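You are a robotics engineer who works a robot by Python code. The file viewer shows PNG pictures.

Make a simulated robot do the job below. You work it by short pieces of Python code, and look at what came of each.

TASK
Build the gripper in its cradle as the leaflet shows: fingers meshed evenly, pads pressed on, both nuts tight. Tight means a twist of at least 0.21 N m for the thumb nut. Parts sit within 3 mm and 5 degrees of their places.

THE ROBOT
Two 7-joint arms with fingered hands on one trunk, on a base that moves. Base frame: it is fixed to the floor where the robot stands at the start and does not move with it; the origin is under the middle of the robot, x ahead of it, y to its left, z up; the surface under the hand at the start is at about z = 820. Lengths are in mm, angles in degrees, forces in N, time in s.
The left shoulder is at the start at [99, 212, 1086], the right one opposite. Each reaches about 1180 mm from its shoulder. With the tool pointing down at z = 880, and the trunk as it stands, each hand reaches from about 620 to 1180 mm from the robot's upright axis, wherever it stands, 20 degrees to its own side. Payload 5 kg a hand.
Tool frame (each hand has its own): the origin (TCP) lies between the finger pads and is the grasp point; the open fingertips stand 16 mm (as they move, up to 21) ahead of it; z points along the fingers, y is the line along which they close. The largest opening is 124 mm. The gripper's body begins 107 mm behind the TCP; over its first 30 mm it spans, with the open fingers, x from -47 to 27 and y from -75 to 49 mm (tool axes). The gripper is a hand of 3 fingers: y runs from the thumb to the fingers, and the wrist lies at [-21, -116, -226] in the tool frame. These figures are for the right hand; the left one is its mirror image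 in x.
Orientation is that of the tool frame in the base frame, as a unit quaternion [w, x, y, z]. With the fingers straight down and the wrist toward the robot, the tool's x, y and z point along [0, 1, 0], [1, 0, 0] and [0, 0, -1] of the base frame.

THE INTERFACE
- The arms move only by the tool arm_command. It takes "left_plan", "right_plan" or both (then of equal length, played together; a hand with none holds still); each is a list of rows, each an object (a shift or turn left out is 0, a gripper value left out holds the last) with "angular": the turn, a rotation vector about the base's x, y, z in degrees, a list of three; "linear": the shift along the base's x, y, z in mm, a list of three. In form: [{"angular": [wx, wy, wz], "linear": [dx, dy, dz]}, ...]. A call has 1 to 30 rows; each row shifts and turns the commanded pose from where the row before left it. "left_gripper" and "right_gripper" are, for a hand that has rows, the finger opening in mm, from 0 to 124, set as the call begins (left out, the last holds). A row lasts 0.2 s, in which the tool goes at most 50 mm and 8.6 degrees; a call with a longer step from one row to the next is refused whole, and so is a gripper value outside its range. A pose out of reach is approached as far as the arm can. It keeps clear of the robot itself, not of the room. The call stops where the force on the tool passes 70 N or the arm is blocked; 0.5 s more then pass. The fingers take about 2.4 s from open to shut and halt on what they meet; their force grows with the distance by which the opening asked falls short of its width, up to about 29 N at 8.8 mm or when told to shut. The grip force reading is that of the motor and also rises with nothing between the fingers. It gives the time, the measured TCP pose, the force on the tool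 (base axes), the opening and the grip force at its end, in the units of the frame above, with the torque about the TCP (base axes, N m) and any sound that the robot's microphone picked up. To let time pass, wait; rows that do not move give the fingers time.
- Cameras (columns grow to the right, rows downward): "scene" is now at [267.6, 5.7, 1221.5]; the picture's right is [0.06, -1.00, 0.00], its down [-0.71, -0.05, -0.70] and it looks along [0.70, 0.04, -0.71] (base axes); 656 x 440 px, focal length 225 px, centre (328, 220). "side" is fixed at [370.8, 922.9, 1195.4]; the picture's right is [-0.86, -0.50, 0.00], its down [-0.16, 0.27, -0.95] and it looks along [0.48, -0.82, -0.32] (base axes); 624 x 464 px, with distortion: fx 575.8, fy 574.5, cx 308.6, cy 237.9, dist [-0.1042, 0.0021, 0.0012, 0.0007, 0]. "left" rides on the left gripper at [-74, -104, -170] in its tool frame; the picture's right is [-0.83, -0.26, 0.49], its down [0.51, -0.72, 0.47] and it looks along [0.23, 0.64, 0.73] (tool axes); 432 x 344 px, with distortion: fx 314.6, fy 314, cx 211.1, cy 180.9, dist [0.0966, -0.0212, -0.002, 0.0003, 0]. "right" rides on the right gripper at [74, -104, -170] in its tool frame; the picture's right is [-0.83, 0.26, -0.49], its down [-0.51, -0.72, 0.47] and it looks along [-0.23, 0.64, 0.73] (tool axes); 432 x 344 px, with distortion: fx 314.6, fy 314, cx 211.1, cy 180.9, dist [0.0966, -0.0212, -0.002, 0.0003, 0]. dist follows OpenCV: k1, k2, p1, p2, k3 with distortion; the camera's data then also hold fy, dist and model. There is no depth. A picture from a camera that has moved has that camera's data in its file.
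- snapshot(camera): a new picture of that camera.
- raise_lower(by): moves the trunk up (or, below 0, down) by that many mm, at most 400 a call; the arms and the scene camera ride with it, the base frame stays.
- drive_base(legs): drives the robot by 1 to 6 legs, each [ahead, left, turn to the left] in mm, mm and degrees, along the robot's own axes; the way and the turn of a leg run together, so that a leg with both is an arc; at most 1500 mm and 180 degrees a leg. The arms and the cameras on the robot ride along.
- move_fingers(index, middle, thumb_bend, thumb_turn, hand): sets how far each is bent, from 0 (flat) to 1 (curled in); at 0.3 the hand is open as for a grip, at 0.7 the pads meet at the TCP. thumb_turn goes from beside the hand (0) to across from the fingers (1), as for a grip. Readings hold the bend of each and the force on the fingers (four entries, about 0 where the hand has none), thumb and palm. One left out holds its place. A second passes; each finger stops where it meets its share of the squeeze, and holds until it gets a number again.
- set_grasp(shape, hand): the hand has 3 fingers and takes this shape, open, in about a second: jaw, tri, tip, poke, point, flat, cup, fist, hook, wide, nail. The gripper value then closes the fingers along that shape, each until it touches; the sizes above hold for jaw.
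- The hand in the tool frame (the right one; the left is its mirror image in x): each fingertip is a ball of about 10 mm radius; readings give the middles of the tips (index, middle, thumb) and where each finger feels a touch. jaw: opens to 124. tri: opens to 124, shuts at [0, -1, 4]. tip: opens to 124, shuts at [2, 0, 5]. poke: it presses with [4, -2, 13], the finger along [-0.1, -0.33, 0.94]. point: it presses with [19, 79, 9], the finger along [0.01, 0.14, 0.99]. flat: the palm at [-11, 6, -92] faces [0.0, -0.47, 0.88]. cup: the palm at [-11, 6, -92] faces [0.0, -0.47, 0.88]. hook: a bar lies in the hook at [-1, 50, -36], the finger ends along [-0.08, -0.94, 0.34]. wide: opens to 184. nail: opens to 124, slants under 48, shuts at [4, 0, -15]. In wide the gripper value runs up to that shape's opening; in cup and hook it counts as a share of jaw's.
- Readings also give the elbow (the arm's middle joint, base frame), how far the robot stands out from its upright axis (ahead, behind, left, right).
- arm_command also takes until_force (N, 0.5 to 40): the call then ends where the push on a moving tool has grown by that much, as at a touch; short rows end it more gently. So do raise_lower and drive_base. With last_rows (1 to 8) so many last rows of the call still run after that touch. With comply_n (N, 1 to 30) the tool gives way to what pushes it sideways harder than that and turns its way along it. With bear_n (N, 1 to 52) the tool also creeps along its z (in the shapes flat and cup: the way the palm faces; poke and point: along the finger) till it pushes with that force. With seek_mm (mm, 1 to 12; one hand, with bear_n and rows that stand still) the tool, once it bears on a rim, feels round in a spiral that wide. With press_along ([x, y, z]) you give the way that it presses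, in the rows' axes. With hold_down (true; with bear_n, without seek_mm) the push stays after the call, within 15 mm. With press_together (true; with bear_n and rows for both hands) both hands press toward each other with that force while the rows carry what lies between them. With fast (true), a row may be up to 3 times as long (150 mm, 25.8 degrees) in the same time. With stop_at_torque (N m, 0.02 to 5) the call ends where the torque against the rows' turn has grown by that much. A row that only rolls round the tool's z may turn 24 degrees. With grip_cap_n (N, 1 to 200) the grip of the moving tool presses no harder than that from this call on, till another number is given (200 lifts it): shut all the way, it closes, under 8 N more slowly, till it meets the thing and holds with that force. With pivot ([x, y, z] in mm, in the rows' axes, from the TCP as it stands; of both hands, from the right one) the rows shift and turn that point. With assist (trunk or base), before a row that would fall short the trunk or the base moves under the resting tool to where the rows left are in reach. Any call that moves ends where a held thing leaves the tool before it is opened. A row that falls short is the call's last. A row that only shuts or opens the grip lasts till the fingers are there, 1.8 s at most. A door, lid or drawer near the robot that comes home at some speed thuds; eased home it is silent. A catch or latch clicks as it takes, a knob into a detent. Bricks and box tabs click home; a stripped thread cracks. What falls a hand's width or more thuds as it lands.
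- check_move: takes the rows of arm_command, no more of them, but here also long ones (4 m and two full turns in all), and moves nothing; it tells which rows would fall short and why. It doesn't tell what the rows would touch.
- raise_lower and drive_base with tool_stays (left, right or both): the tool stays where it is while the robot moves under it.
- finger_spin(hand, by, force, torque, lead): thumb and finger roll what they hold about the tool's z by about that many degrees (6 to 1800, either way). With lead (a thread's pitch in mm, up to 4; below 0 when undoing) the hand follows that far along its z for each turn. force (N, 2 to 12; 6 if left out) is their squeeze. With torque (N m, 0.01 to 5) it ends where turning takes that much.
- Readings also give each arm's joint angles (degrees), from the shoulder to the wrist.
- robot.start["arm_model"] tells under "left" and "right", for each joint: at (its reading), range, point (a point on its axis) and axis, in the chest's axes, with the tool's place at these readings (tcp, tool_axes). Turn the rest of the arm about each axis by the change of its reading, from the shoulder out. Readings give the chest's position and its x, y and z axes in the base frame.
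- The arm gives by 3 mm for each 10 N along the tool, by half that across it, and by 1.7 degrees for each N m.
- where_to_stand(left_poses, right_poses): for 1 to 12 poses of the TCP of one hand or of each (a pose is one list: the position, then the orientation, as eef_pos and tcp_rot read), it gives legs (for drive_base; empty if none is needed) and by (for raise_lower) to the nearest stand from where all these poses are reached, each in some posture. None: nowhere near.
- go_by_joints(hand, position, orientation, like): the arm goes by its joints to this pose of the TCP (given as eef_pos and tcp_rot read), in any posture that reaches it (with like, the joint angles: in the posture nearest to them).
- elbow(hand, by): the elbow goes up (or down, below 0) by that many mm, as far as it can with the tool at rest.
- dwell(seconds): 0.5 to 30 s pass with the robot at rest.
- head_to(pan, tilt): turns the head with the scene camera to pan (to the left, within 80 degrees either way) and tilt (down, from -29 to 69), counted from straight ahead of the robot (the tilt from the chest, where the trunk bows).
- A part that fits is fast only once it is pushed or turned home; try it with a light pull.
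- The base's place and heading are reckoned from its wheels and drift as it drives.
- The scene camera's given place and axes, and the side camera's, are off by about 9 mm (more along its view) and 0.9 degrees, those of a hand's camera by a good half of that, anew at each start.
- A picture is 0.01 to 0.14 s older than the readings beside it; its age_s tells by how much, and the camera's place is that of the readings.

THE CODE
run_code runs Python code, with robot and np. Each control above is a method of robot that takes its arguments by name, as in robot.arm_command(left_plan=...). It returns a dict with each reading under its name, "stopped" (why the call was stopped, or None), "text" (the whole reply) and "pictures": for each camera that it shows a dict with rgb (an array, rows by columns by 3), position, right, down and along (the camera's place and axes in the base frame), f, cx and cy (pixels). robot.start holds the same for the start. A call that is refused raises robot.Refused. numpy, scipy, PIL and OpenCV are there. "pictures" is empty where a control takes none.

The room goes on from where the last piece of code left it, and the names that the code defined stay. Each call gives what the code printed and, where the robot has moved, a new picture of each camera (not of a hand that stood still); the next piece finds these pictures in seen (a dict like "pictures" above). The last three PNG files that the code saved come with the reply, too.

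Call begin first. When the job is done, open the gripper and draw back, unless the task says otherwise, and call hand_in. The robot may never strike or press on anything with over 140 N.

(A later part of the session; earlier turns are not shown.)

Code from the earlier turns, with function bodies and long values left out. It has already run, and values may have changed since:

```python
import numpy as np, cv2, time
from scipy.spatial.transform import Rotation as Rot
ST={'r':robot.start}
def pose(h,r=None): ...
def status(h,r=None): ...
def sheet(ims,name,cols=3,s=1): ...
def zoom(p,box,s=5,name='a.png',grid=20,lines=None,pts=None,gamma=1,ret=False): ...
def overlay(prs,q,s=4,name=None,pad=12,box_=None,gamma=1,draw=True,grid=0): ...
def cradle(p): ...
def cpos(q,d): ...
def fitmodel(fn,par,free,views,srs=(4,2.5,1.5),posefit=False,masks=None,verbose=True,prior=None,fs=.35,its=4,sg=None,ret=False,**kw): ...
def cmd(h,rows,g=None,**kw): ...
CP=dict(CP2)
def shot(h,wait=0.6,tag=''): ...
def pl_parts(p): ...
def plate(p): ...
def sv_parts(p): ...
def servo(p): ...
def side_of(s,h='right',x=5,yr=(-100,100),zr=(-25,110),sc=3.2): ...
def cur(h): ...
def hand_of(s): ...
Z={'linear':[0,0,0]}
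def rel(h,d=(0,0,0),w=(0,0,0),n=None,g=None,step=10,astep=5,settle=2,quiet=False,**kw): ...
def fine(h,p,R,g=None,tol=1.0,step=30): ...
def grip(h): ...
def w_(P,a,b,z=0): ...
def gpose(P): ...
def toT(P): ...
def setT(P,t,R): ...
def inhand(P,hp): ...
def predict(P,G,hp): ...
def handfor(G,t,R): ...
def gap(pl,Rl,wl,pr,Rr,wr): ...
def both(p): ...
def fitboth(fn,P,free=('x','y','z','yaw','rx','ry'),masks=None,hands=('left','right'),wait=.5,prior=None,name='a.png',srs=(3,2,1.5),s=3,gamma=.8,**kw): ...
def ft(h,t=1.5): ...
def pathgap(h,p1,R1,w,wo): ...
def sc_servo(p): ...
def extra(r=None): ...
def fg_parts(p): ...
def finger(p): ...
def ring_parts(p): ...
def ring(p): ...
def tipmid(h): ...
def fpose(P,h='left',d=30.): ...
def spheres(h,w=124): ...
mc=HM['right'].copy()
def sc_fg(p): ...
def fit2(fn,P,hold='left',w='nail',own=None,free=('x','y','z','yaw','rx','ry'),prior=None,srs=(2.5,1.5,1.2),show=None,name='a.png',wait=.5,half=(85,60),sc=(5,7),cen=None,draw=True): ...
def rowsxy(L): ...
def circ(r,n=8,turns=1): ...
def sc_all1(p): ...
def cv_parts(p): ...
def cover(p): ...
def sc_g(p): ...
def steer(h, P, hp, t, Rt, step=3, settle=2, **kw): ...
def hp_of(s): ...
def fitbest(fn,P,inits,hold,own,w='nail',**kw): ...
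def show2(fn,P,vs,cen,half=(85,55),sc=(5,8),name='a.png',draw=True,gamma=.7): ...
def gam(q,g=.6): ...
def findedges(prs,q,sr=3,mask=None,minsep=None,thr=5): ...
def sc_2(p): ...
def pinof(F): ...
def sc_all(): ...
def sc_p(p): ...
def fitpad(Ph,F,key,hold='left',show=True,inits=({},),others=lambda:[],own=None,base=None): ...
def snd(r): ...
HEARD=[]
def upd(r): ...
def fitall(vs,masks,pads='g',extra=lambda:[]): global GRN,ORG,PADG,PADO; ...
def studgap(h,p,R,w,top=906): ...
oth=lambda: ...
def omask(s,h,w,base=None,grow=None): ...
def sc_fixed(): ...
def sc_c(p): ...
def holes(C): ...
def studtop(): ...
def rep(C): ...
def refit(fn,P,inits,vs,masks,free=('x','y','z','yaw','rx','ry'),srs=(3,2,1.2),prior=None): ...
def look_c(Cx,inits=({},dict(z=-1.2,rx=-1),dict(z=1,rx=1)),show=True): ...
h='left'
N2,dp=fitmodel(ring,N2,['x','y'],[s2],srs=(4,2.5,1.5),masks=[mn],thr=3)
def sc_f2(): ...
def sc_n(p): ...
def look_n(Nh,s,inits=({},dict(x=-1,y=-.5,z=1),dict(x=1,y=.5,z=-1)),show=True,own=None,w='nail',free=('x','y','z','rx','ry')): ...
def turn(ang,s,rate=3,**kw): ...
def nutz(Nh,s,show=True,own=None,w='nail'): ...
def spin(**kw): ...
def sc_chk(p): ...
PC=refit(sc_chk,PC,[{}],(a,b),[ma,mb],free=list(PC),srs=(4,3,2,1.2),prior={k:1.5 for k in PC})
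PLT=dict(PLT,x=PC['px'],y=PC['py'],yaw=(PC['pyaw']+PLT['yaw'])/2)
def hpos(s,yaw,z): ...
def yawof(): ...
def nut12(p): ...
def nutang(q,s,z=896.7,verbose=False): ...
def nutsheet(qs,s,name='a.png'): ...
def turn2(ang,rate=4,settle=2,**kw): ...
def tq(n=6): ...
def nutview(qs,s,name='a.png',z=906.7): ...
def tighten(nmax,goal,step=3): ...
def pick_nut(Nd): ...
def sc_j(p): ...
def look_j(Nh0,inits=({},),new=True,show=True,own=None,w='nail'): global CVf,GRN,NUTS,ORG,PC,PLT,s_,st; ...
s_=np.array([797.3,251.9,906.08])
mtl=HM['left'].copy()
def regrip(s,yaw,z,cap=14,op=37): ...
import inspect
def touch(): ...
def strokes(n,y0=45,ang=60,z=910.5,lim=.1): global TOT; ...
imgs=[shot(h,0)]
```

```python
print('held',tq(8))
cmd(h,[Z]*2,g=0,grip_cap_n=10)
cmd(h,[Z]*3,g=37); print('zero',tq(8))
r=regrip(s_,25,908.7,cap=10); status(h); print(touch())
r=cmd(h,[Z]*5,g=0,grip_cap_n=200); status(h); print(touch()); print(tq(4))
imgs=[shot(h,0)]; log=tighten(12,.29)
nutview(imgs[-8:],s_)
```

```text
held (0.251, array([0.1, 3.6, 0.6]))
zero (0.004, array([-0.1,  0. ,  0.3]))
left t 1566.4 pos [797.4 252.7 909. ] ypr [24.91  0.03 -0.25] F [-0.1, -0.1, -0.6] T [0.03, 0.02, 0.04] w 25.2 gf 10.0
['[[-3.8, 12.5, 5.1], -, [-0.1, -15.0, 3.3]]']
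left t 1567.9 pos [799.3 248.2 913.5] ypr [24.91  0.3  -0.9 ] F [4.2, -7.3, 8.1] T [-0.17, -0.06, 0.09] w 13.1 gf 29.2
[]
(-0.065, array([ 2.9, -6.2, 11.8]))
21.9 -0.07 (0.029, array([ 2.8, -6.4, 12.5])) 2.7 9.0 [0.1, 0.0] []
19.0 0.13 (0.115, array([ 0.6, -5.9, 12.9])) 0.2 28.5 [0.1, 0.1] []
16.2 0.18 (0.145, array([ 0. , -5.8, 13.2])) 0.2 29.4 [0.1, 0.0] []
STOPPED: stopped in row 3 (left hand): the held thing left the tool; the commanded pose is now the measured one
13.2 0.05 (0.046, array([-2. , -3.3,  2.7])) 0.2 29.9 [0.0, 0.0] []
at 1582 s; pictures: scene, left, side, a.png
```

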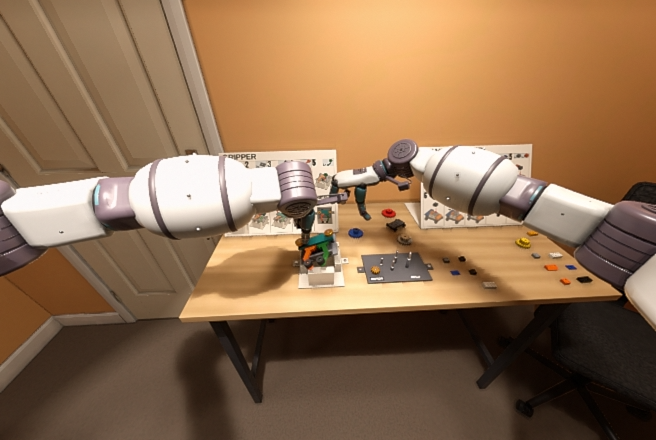

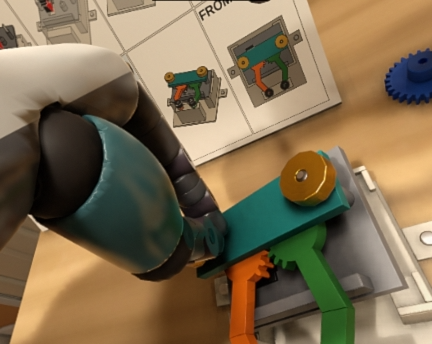

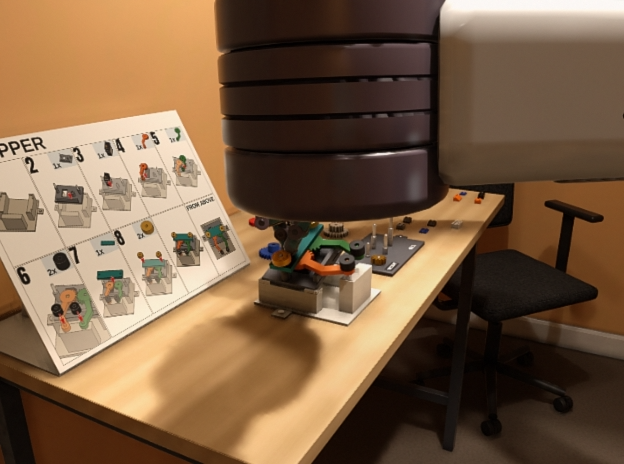

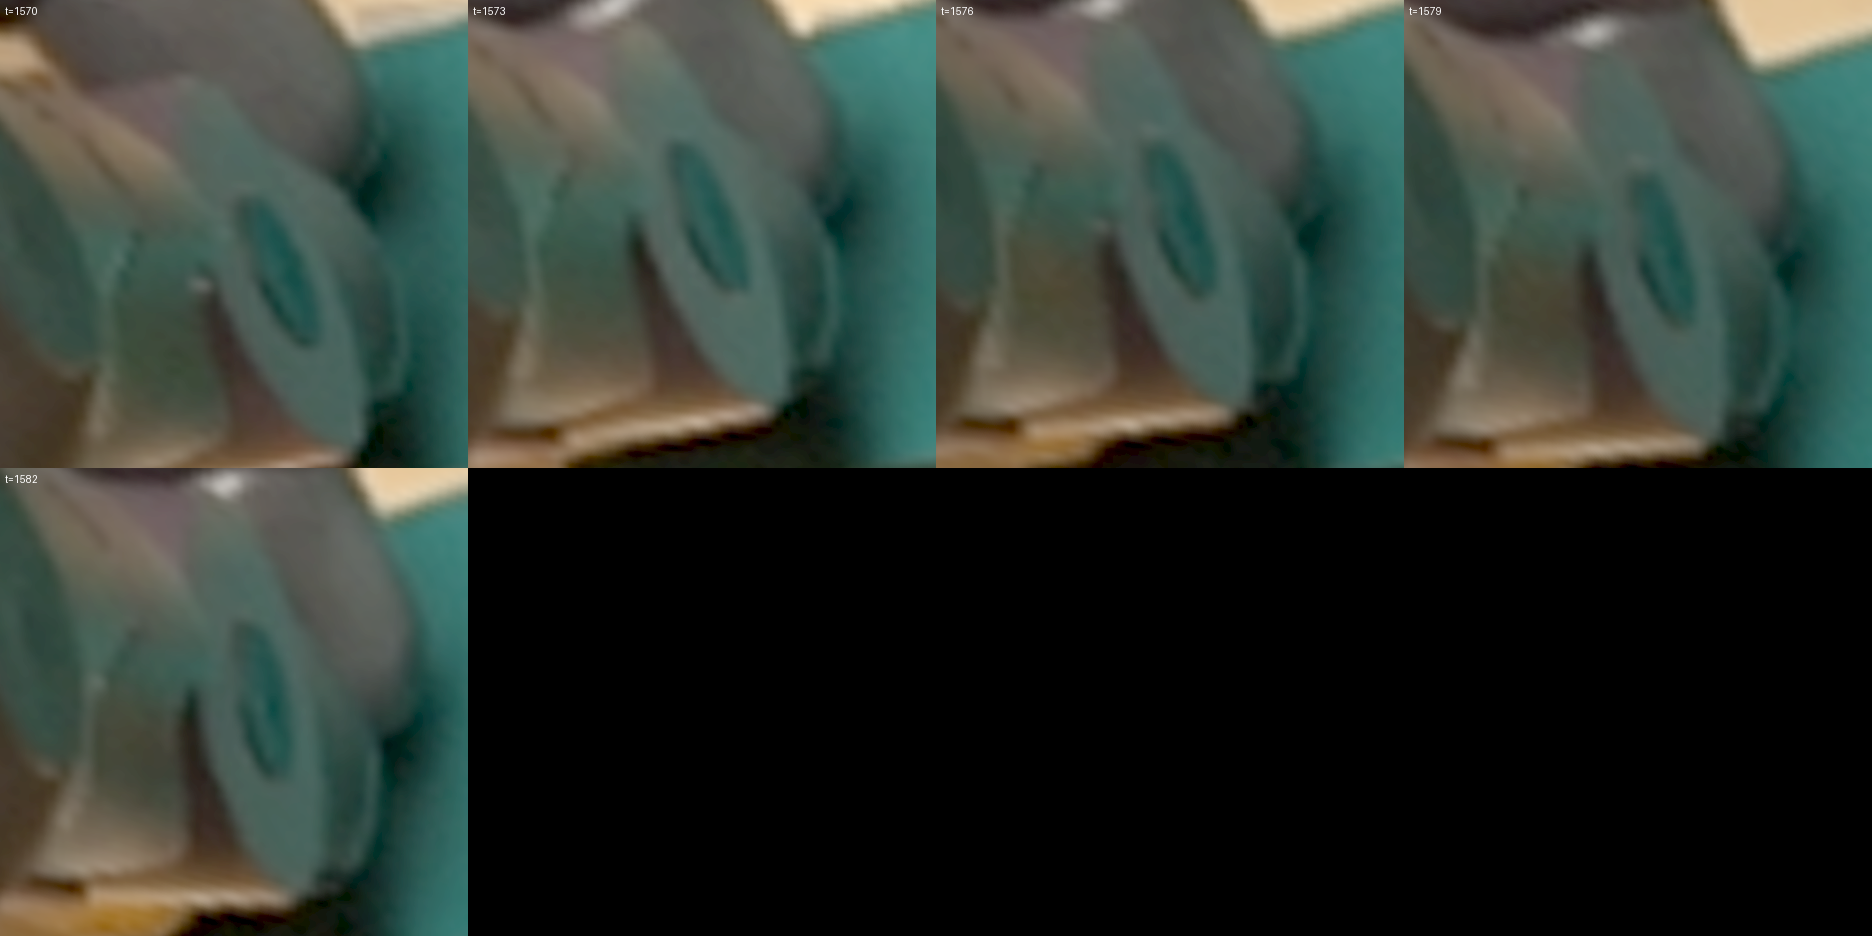

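```python
status('left'); print(ST['r']['text'][:1500]); print(HEARD[-5:])
a=shot('left',0); b=shot('right',0); sd=robot.snapshot(camera='side'); sc=robot.snapshot(camera='scene')
from PIL import Image
def crop(rgb,box,s,g=.8):
    im=Image.fromarray((255*(np.asarray(rgb)/255.)**g).astype('uint8')).crop(box); return im.resize((im.width*s,im.height*s),Image.LANCZOS)
print(b.keys())
crop(b['rgb'],(0,0,432,344),3).save('a.png')
crop(sd['pictures']['side']['rgb'],(240,200,400,330),9).save('b.png')
crop(sc['pictures']['scene']['rgb'],(280,215,360,295),12).save('c.png')
```

```text
left t 1582.1 pos [797.6 248.1 917.3] ypr [13.24  0.36 -0.45] F [-3.3, -3.2, 3.1] T [-0.05, 0.01, 0.07] w 0.2 gf 29.0
t: 1582.1
left_eef_pos: [797.6, 248.1, 917.3]
left_tcp_rot: [0.005, 0.621, 0.784, 0.0]
left_force: [-3.3, -3.2, 3.1]
left_mean force: [-2.41, -3.08, 3.13]
left_ft_torque: [-0.05, 0.01, 0.07]
left_width: 0.2
left_grasp_force: 29.0
left_shape: tip
left_bend: [0.71, 1.0, 0.71, 1.0]
left_finger forces: [0.0, 0.0, 0.0, 0.1, 0.0, 0.1]
left_fingertips: [[-5.3, 0.5, 3.6], [12.2, -1.6, -71.7], [2.0, -5.6, 1.6]]
left_joint angles: [118.5, 39.4, -92.9, 111.8, 49.4, -84.6, 89.1]
left_elbow: [514.8, 652.2, 1166.1]
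right_eef_pos: [883.7, 156.2, 956.0]
right_tcp_rot: [0.009, 0.044, 0.98, 0.191]
right_force: [0.0, 0.2, 1.0]
right_mean force: [-0.07, 0.09, 0.04]
right_ft_torque: [0.0, 0.01, -0.03]
right_width: 94.9
right_grasp_force: 0.1
right_shape: fingers
right_bend: [1.0, 1.0, 0.0, 1.0]
right_finger forces: [0.0, 0.1, 0.0, 0.0, 0.0, 0.0]
right_fingertips: [[9.1, -6.6, -69.7], [-13.9, -8.4, -70.2], [-0.4, -103.3, -20.3]]
right_joint angles: [109.7, 34.8, -79.5, 75.5, 129.3, -54.1, -61.7]
right_elbow: [524.9, -289.8, 1114.3]
trunk travel left (down, up): [-382.0, 181.0]
robot x, y, heading: [38.3, 168.3, -0.4]
stands out: [914.0, 277.0, 564.0, 545.0]
chest position: [102.3, 167.1, 1199.2]
chest axes: [[0.8592, -0.0031, -0.5116], [0.0038, 1.0, 0.0003], [0.5116, -0.0022, 0.8592]]
head pan, tilt: [0.0, 35.0]
[(636.2, 'heard: snap')]
dict_keys(['position', 'right', 'down', 'along', 'f', 'cx', 'cy', 'fy', 'dist', 'model', 'age_s', 'rgb', 'h', 'tag', 'r', 'cmd', 'i', 'tcp', 'q'])
at 1582 s; pictures: a.png, b.png, c.png
```

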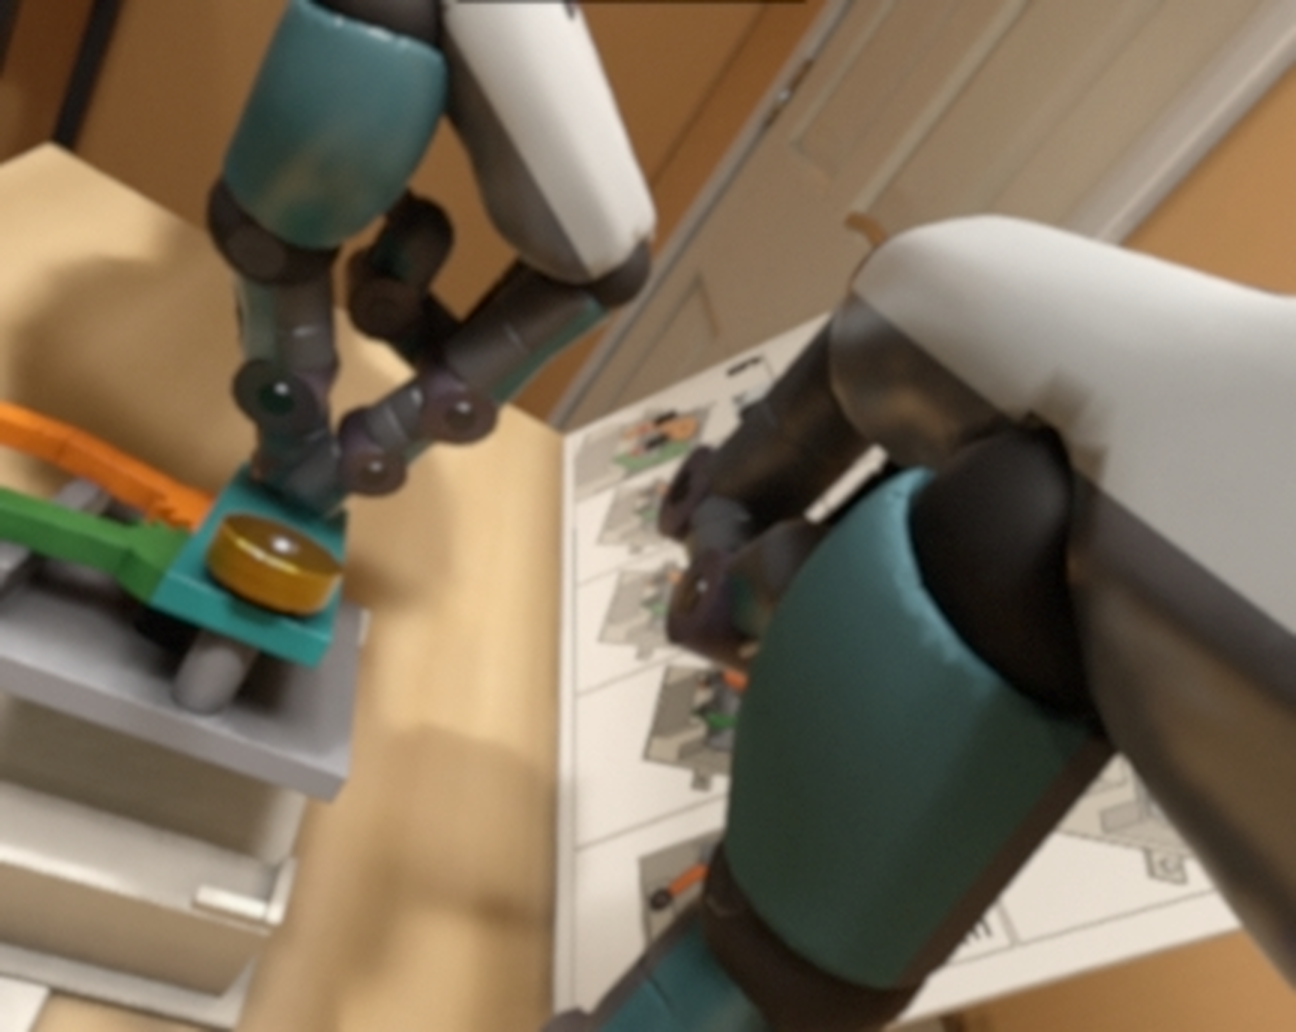

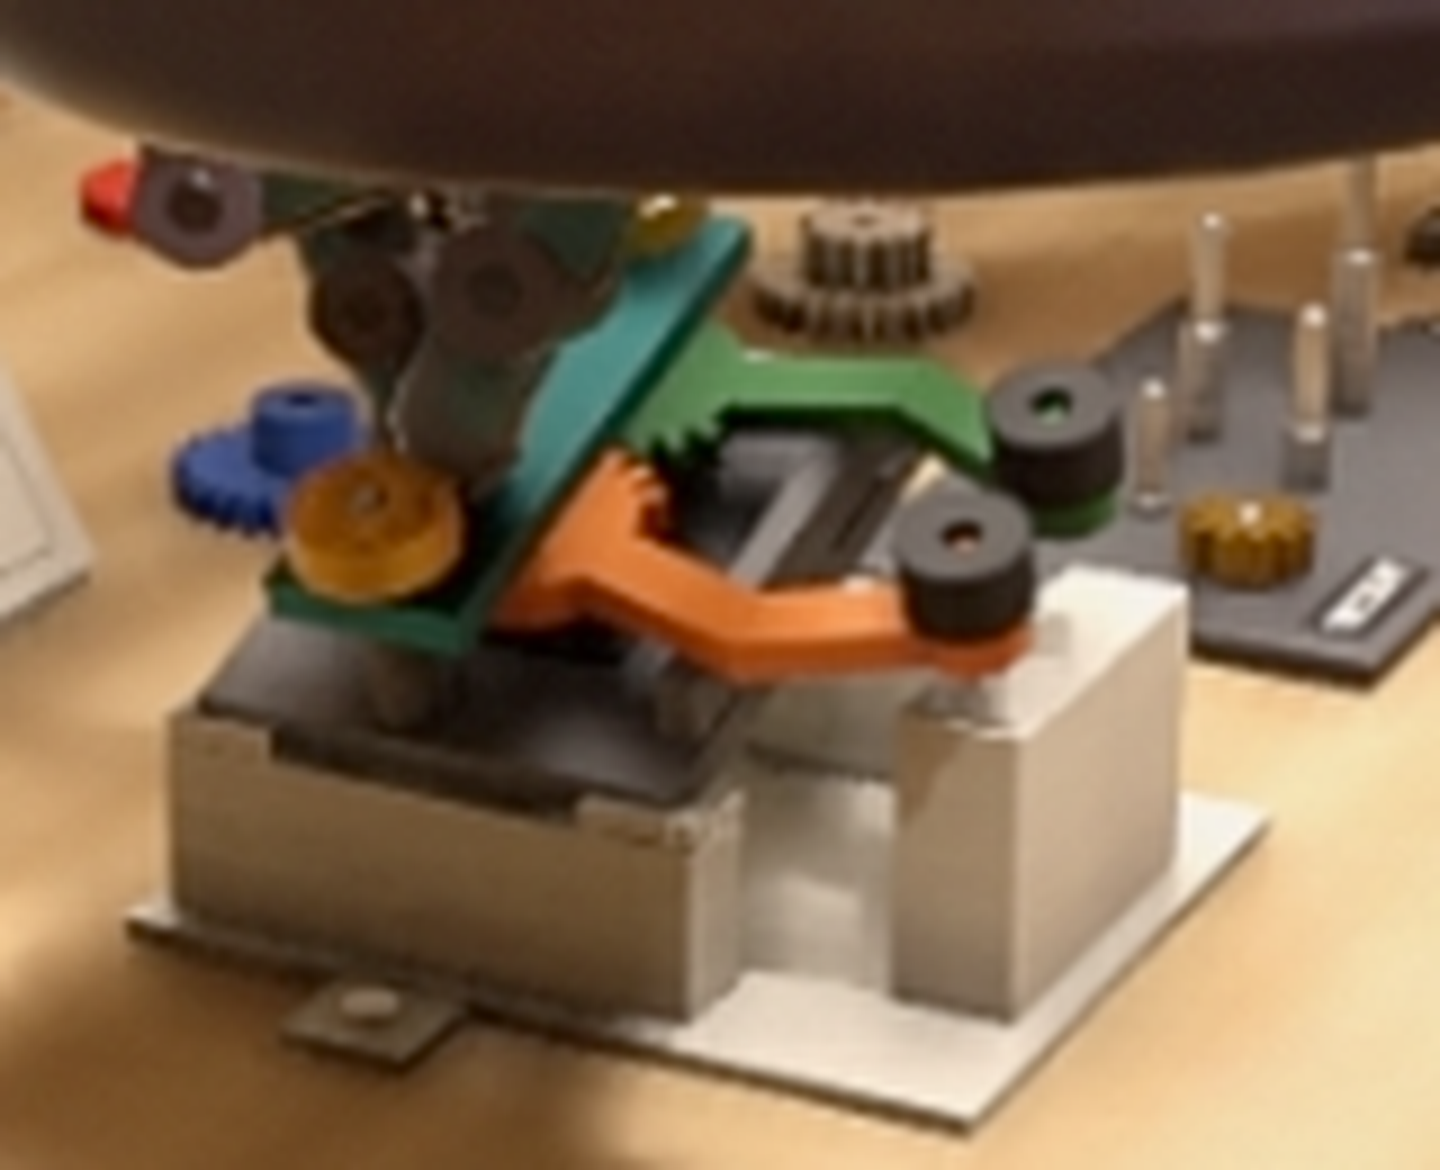

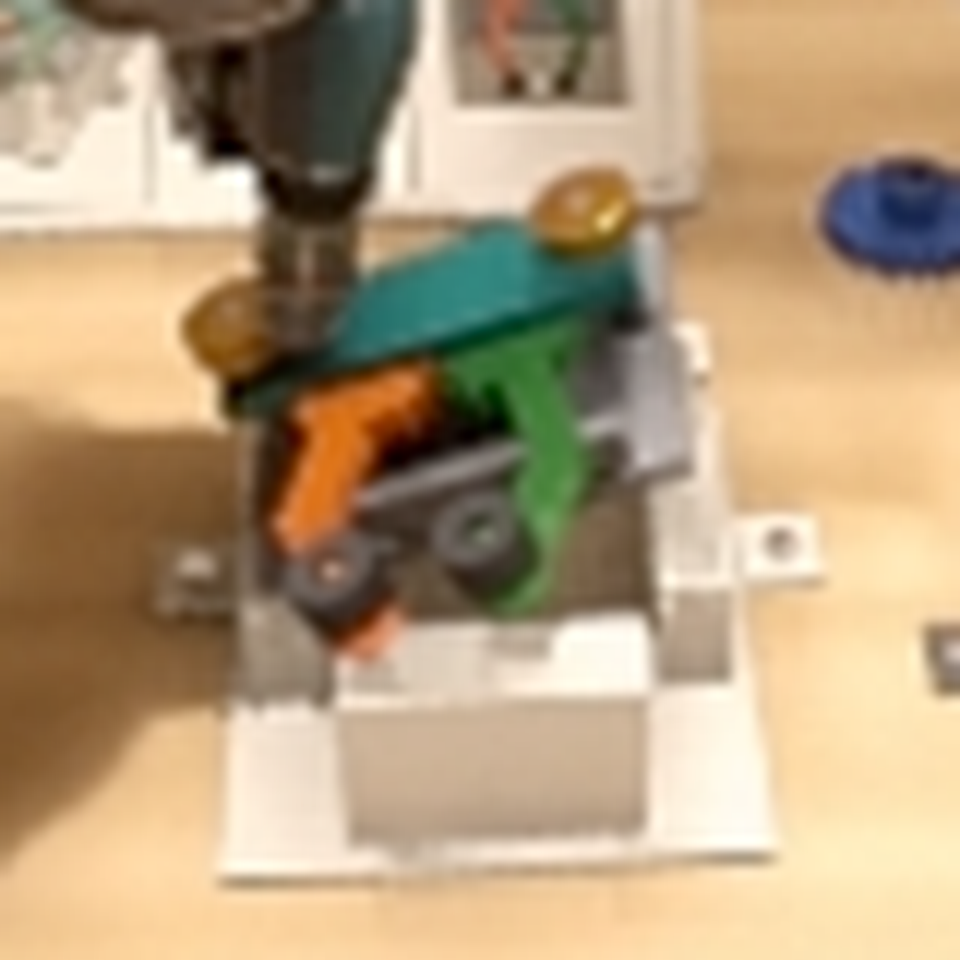

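```python
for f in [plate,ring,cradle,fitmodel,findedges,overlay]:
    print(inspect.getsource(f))
print(CP)
m=ring(dict(N2,x=0,y=0,z=0,rx=0,ry=0,yaw=0)); print(type(m),len(m),type(m[0]),m[0] if len(str(m[0]))<800 else str(m[0])[:800])
```

```text
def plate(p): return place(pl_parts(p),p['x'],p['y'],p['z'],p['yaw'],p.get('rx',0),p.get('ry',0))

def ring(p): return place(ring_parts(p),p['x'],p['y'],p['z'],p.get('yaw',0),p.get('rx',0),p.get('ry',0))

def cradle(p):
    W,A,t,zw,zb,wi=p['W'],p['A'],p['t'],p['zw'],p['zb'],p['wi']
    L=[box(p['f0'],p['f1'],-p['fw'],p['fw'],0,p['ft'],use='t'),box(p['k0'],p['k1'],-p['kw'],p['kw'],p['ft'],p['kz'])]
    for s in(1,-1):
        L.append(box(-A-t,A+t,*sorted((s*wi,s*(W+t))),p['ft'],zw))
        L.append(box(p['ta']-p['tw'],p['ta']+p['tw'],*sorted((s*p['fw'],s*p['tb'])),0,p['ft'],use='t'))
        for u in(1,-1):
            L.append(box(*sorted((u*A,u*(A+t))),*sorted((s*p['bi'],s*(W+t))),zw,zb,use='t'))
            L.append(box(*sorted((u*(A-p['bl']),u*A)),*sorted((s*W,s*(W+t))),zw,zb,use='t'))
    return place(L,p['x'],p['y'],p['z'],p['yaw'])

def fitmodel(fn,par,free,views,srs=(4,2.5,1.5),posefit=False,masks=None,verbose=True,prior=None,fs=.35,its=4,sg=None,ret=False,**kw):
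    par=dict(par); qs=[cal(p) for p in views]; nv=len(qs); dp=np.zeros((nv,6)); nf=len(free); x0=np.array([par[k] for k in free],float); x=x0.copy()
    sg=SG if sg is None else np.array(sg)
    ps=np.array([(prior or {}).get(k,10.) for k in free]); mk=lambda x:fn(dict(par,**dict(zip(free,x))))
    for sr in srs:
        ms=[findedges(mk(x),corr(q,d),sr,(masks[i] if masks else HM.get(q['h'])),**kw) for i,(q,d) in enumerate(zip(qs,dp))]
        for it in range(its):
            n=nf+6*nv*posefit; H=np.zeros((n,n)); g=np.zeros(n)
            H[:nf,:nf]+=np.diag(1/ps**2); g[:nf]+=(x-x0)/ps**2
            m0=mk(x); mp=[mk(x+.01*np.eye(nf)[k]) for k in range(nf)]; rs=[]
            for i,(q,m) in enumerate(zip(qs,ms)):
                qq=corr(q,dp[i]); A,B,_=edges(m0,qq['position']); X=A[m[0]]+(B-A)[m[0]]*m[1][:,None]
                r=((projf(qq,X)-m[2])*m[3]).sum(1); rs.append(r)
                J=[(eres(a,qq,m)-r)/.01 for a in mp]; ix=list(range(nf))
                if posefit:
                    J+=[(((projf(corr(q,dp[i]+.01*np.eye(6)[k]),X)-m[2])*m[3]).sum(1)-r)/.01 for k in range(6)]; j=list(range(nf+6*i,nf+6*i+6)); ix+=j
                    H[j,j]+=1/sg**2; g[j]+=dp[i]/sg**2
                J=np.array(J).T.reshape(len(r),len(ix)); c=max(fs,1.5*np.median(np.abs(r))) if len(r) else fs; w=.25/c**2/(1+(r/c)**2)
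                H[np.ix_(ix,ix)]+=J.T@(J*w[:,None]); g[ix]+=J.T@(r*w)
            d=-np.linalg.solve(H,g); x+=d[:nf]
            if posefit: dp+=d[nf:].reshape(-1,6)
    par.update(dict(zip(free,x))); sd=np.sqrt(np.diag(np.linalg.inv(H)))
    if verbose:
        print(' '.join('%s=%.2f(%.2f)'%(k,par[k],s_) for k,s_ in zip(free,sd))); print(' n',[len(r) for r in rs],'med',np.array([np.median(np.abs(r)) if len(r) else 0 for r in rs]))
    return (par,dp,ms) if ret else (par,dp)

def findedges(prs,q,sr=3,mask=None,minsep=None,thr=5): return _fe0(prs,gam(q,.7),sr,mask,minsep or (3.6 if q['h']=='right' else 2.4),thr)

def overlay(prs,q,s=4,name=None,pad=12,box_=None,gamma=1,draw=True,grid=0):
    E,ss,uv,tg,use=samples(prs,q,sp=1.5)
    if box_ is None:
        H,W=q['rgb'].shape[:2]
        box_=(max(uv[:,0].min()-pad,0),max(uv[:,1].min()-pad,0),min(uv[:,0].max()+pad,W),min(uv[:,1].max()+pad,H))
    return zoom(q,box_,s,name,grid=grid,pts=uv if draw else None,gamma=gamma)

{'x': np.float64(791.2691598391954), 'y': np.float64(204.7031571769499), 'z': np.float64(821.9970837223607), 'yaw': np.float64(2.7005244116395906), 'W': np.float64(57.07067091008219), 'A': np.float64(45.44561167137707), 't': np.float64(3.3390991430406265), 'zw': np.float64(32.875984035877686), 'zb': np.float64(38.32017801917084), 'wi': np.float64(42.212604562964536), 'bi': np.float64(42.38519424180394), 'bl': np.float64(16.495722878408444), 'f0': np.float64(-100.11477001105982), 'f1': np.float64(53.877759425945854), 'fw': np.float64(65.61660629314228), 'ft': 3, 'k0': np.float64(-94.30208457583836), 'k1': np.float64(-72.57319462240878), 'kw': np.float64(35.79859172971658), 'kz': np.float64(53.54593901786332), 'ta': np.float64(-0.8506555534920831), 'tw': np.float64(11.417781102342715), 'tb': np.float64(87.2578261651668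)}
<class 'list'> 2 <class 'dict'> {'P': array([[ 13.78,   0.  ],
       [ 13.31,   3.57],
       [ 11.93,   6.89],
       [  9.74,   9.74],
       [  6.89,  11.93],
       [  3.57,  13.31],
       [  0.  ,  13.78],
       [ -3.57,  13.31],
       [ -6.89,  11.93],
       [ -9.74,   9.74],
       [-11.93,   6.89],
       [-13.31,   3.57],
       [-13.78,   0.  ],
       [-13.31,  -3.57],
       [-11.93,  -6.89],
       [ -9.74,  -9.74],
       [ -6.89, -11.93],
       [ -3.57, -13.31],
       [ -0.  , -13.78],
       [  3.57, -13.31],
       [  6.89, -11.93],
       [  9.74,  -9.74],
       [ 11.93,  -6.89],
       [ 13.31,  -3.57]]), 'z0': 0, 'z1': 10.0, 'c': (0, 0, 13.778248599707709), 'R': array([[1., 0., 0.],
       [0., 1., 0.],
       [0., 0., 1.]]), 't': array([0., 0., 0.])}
at 1582 s; pictures: none, as the robot has not moved
```

```python
PC2=dict(PC,n2=896.2)
NC=len(cradle(CP))
Rp=Rot.from_euler('z',PLT['yaw'],degrees=True)
PIV=np.array([PLT['x'],PLT['y'],PLT['z']])+Rp.apply([0,PLT['W'],0]); print(PIV)
def Trig(p):
    R=Rp*Rot.from_euler('ZYX',[p['dyaw'],p['dpit'],-p['th']],degrees=True)*Rp.inv()
    return R,PIV+np.array([p['dx'],p['dy'],p['dz']])-R.apply(PIV)
def sc_t(p):
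    m=sc_chk(p); R,t=Trig(p); M=R.as_matrix()
    return m[:NC]+[dict(q,R=M@q['R'],t=M@q['t']+t) for q in m[NC:]]
PT=dict(PC2,th=17,dyaw=0,dpit=0,dx=0,dy=0,dz=0)
mb=omask(b,'left',2,mc); ma=omask(a,'left',2,mtl) if False else omask(a,'right','curl',mtl)
PT=refit(sc_t,PT,({},dict(th=-3),dict(th=3),dict(th=6),dict(dyaw=3),dict(dyaw=-3),dict(th=3,dyaw=3),dict(th=3,dyaw=-3)),(a,b),[ma,mb],free=('th','dyaw','dpit','dx','dy','dz'),srs=(7,5,3,2,1.2),prior=dict(th=5,dyaw=3,dpit=3,dx=2,dy=2,dz=2))
show2(sc_t,PT,(a,b),[785,200,890],half=(135,110),sc=(4,5),name='a.png')
```

```text
[789.98 260.27 856.71]
665 {'th': 19.58, 'dyaw': -0.01, 'dpit': 0.53, 'dx': -0.46, 'dy': -1.3, 'dz': -0.15}
539 {'th': 13.18, 'dyaw': -0.6, 'dpit': -0.81, 'dx': 1.81, 'dy': 2.12, 'dz': 2.77}
700 {'th': 20.63, 'dyaw': -0.76, 'dpit': 0.62, 'dx': 0.6, 'dy': -1.83, 'dz': -1.72}
535 {'th': 24.38, 'dyaw': 0.41, 'dpit': -0.57, 'dx': 0.35, 'dy': -2.45, 'dz': -2.96}
687 {'th': 19.49, 'dyaw': 0.16, 'dpit': 0.54, 'dx': -0.73, 'dy': -1.34, 'dz': 0.1}
617 {'th': 19.24, 'dyaw': -2.27, 'dpit': -2.24, 'dx': 2.47, 'dy': -2.0, 'dz': 1.23}
700 {'th': 20.63, 'dyaw': -0.75, 'dpit': 0.64, 'dx': 0.56, 'dy': -1.83, 'dz': -1.71}
698 {'th': 20.56, 'dyaw': -0.76, 'dpit': 0.63, 'dx': 0.6, 'dy': -1.77, 'dz': -1.7}
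at 1582 s; pictures: none, as the robot has not moved
```

```python
import os
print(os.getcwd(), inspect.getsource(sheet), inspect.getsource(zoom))
show2(sc_t,PT,(a,b),[785,200,890],half=(120,100),sc=(4,5),name='tilt.png')
print(os.path.getsize('tilt.png'))
```

```text
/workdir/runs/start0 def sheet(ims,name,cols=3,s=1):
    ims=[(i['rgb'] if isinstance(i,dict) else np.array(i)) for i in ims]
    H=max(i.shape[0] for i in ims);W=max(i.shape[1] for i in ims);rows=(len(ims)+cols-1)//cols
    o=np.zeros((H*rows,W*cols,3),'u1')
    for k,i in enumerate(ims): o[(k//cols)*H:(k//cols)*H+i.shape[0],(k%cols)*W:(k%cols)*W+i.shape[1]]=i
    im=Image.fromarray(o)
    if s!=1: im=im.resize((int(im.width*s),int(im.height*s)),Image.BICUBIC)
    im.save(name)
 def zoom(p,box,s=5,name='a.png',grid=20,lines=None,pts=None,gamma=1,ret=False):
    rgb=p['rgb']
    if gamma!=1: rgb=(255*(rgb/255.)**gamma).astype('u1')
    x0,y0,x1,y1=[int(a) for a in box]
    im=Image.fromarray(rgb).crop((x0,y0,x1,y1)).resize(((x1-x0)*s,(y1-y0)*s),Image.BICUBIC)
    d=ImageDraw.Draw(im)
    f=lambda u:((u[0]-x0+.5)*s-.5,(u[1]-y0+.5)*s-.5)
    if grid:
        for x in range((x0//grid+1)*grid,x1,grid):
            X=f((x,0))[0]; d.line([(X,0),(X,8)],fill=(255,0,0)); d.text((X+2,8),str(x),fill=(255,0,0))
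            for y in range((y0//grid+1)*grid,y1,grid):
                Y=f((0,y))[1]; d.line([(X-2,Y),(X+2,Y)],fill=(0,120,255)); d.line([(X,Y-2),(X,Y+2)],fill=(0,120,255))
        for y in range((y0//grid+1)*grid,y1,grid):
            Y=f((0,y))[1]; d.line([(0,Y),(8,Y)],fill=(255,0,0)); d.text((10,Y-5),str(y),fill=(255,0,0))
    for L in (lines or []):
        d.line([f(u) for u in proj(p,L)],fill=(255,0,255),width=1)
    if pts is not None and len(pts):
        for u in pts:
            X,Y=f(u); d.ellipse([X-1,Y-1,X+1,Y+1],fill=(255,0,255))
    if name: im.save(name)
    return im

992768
at 1582 s; pictures: tilt.png
```

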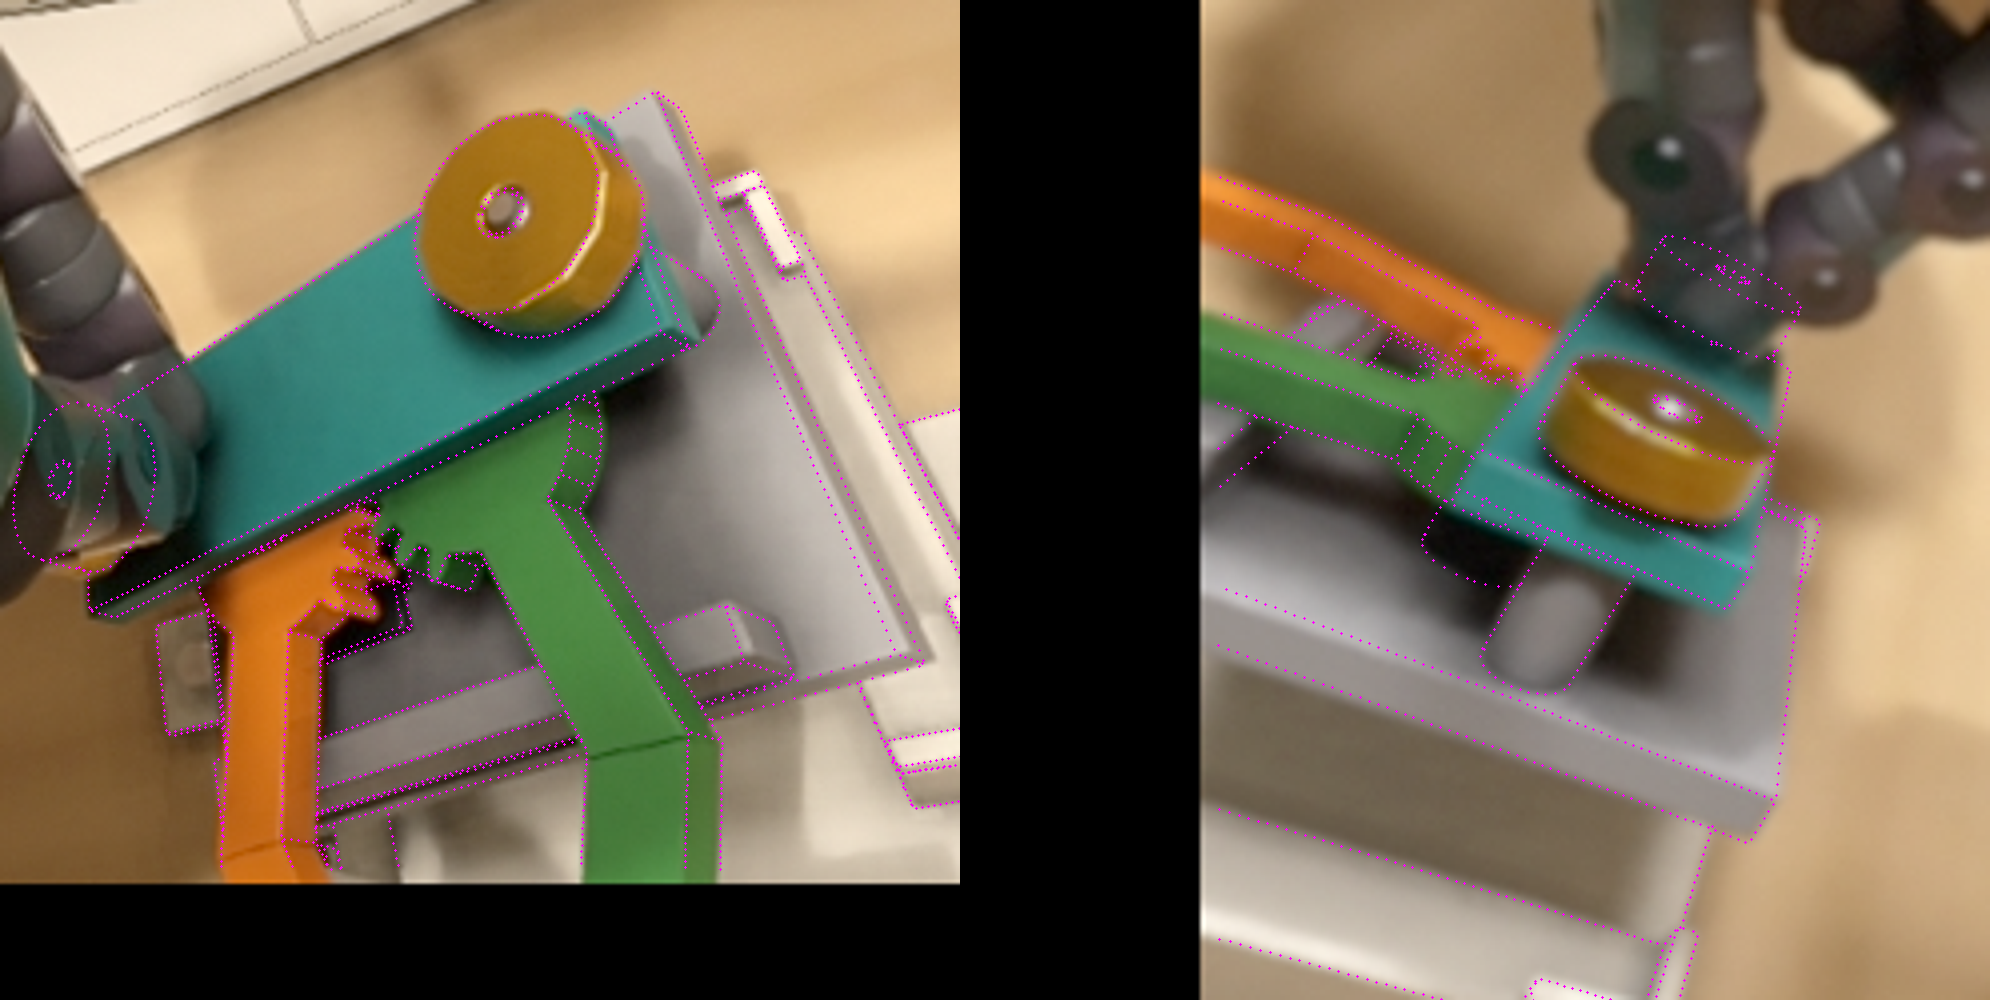

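```python
p,R=pose(h); B0=p+R.apply([-1.6,-2.5,2.6]); off=p-B0
pv=PIV+np.array([PT['dx'],PT['dy'],PT['dz']]); ax=Rp.apply([1,0,0])
def arc(d): return pv+Rot.from_rotvec(ax*d,degrees=True).apply(B0-pv)+off
print(p,[arc(d).round(1) for d in (0,7,14,20.6)])
def lower(d0,d1):
    ds=np.linspace(d0,d1,int(abs(d1-d0)/.7)+1); rows=[{'linear':[float(x) for x in arc(e)-arc(s)]} for s,e in zip(ds[:-1],ds[1:])]
    r=cmd(h,rows+[Z]*3,until_force=7); status(h); print(r.get('left_mean force')); return r
r=lower(0,7)
if not r['stopped']: r=lower(7,14)
a=shot('left',0); b=shot('right',0); mb=omask(b,'left',2,mc); ma=omask(a,'right','curl',mtl)
PT1=refit(sc_t,dict(PT,th=6.6,dyaw=0,dpit=0,dx=0,dy=-.5,dz=-.5),({},dict(th=-3),dict(th=3),dict(th=6)),(a,b),[ma,mb],free=('th','dyaw','dpit','dx','dy','dz'),srs=(7,5,3,2,1.2),prior=dict(th=5,dyaw=3,dpit=3,dx=2,dy=2,dz=2))
show2(sc_t,PT1,(a,b),[785,200,885],half=(120,100),sc=(4,5),name='tilt1.png')
```

```text
[797.6 248.1 917.3] [array([797.6, 248.1, 917.3]), array([797.9, 240.9, 915.3]), array([798.1, 234. , 912.5]), array([798.3, 227.9, 909. ])]
left t 1584.9 pos [798.  240.5 915.8] ypr [13.24  0.45 -0.38] F [-0.1, -3.7, 2.2] T [-0.03, 0.01, 0.04] w 0.2 gf 28.7
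[0.16, -3.51, 2.5]
left t 1587.7 pos [799.4 235.3 913.1] ypr [13.24  0.36 -0.45] F [-1.0, -4.4, 4.1] T [-0.01, 0.01, 0.02] w 0.2 gf 29.2
[-1.22, -3.9, 3.19]
621 {'th': 3.67, 'dyaw': -0.25, 'dpit': 0.67, 'dx': 0.42, 'dy': 0.6, 'dz': -1.19}
642 {'th': 3.08, 'dyaw': 0.04, 'dpit': 0.77, 'dx': -0.13, 'dy': 0.51, 'dz': -0.29}
490 {'th': 6.3, 'dyaw': 0.1, 'dpit': -1.71, 'dx': 0.88, 'dy': 0.33, 'dz': -1.6}
503 {'th': 12.28, 'dyaw': -0.39, 'dpit': -2.9, 'dx': 1.01, 'dy': -4.26, 'dz': -1.67}
at 1588 s; pictures: scene, left, side, tilt1.png
```

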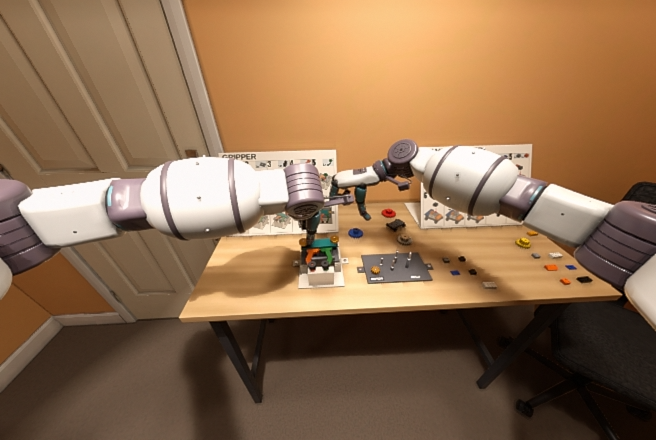

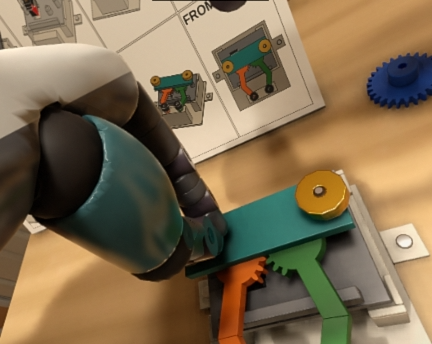

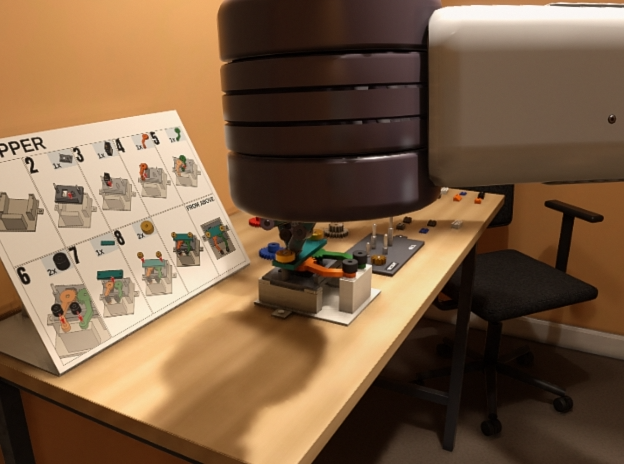

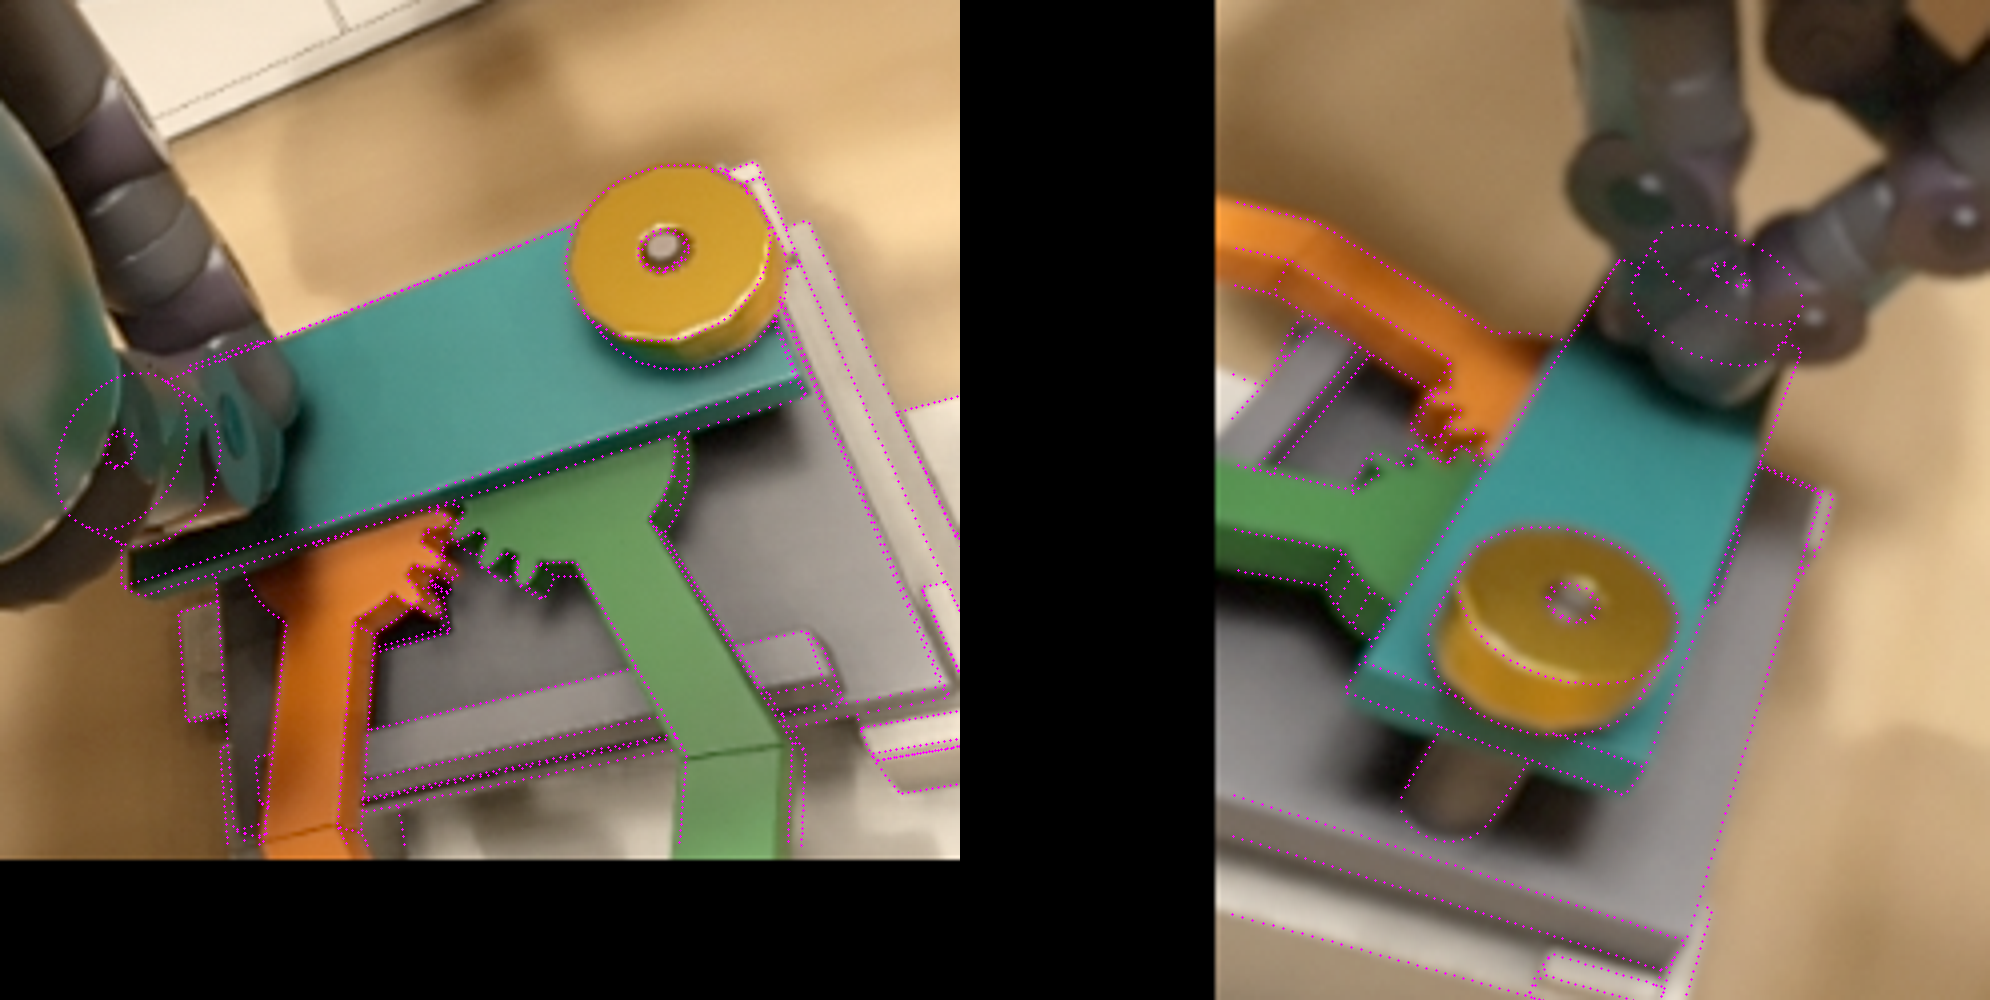

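```python
r=cmd(h,[{'linear':[0,-.5,-.1]}]*12+[Z]*3,until_force=7); status(h); print(r.get('left_mean force'))
r=cmd(h,[{'linear':[0,-.7,.5]}]*4+[{'linear':[0,0,3]}]*8+[Z]*3,until_force=7); status(h); print(r.get('left_mean force'))
a=shot('left',0); b=shot('right',0); mb=omask(b,'left',2,mc); ma=omask(a,'right','curl',mtl)
PT1=refit(sc_t,dict(PT,th=0,dyaw=0,dpit=0,dx=0,dy=0,dz=0),({},dict(th=3)),(a,b),[ma,mb],free=('th','dyaw','dpit','dx','dy','dz','oyaw','gyaw'),srs=(5,3,2,1.2),prior=dict(th=5,dyaw=3,dpit=3,dx=2,dy=2,dz=2,oyaw=3,gyaw=3))
show2(sc_t,PT1,(a,b),[785,200,885],half=(120,100),sc=(4,5),name='tilt2.png'); print(HEARD[-3:])
```

```text
left t 1590.9 pos [798.7 230.2 911. ] ypr [13.4  0.3 -0.2] F [-0.5, -2.4, 1.3] T [0.04, 0.02, 0.0] w 0.2 gf 28.9
[-0.25, -1.69, 1.61]
left t 1594.1 pos [798.5 227.2 934.5] ypr [13.4  0.3 -0.2] F [0.1, 0.5, -0.2] T [0.0, 0.02, 0.01] w 0.2 gf 28.9
[-0.18, -0.31, -0.17]
671 {'th': -0.09, 'dyaw': 0.77, 'dpit': 0.12, 'dx': -0.76, 'dy': 0.42, 'dz': 0.04, 'oyaw': 1.5, 'gyaw': -0.95}
665 {'th': -0.0, 'dyaw': 0.74, 'dpit': 0.06, 'dx': -0.71, 'dy': 0.43, 'dz': -0.07, 'oyaw': 1.48, 'gyaw': -1.02}
[(636.2, 'heard: snap')]
at 1594 s; pictures: scene, left, side, tilt2.png
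```

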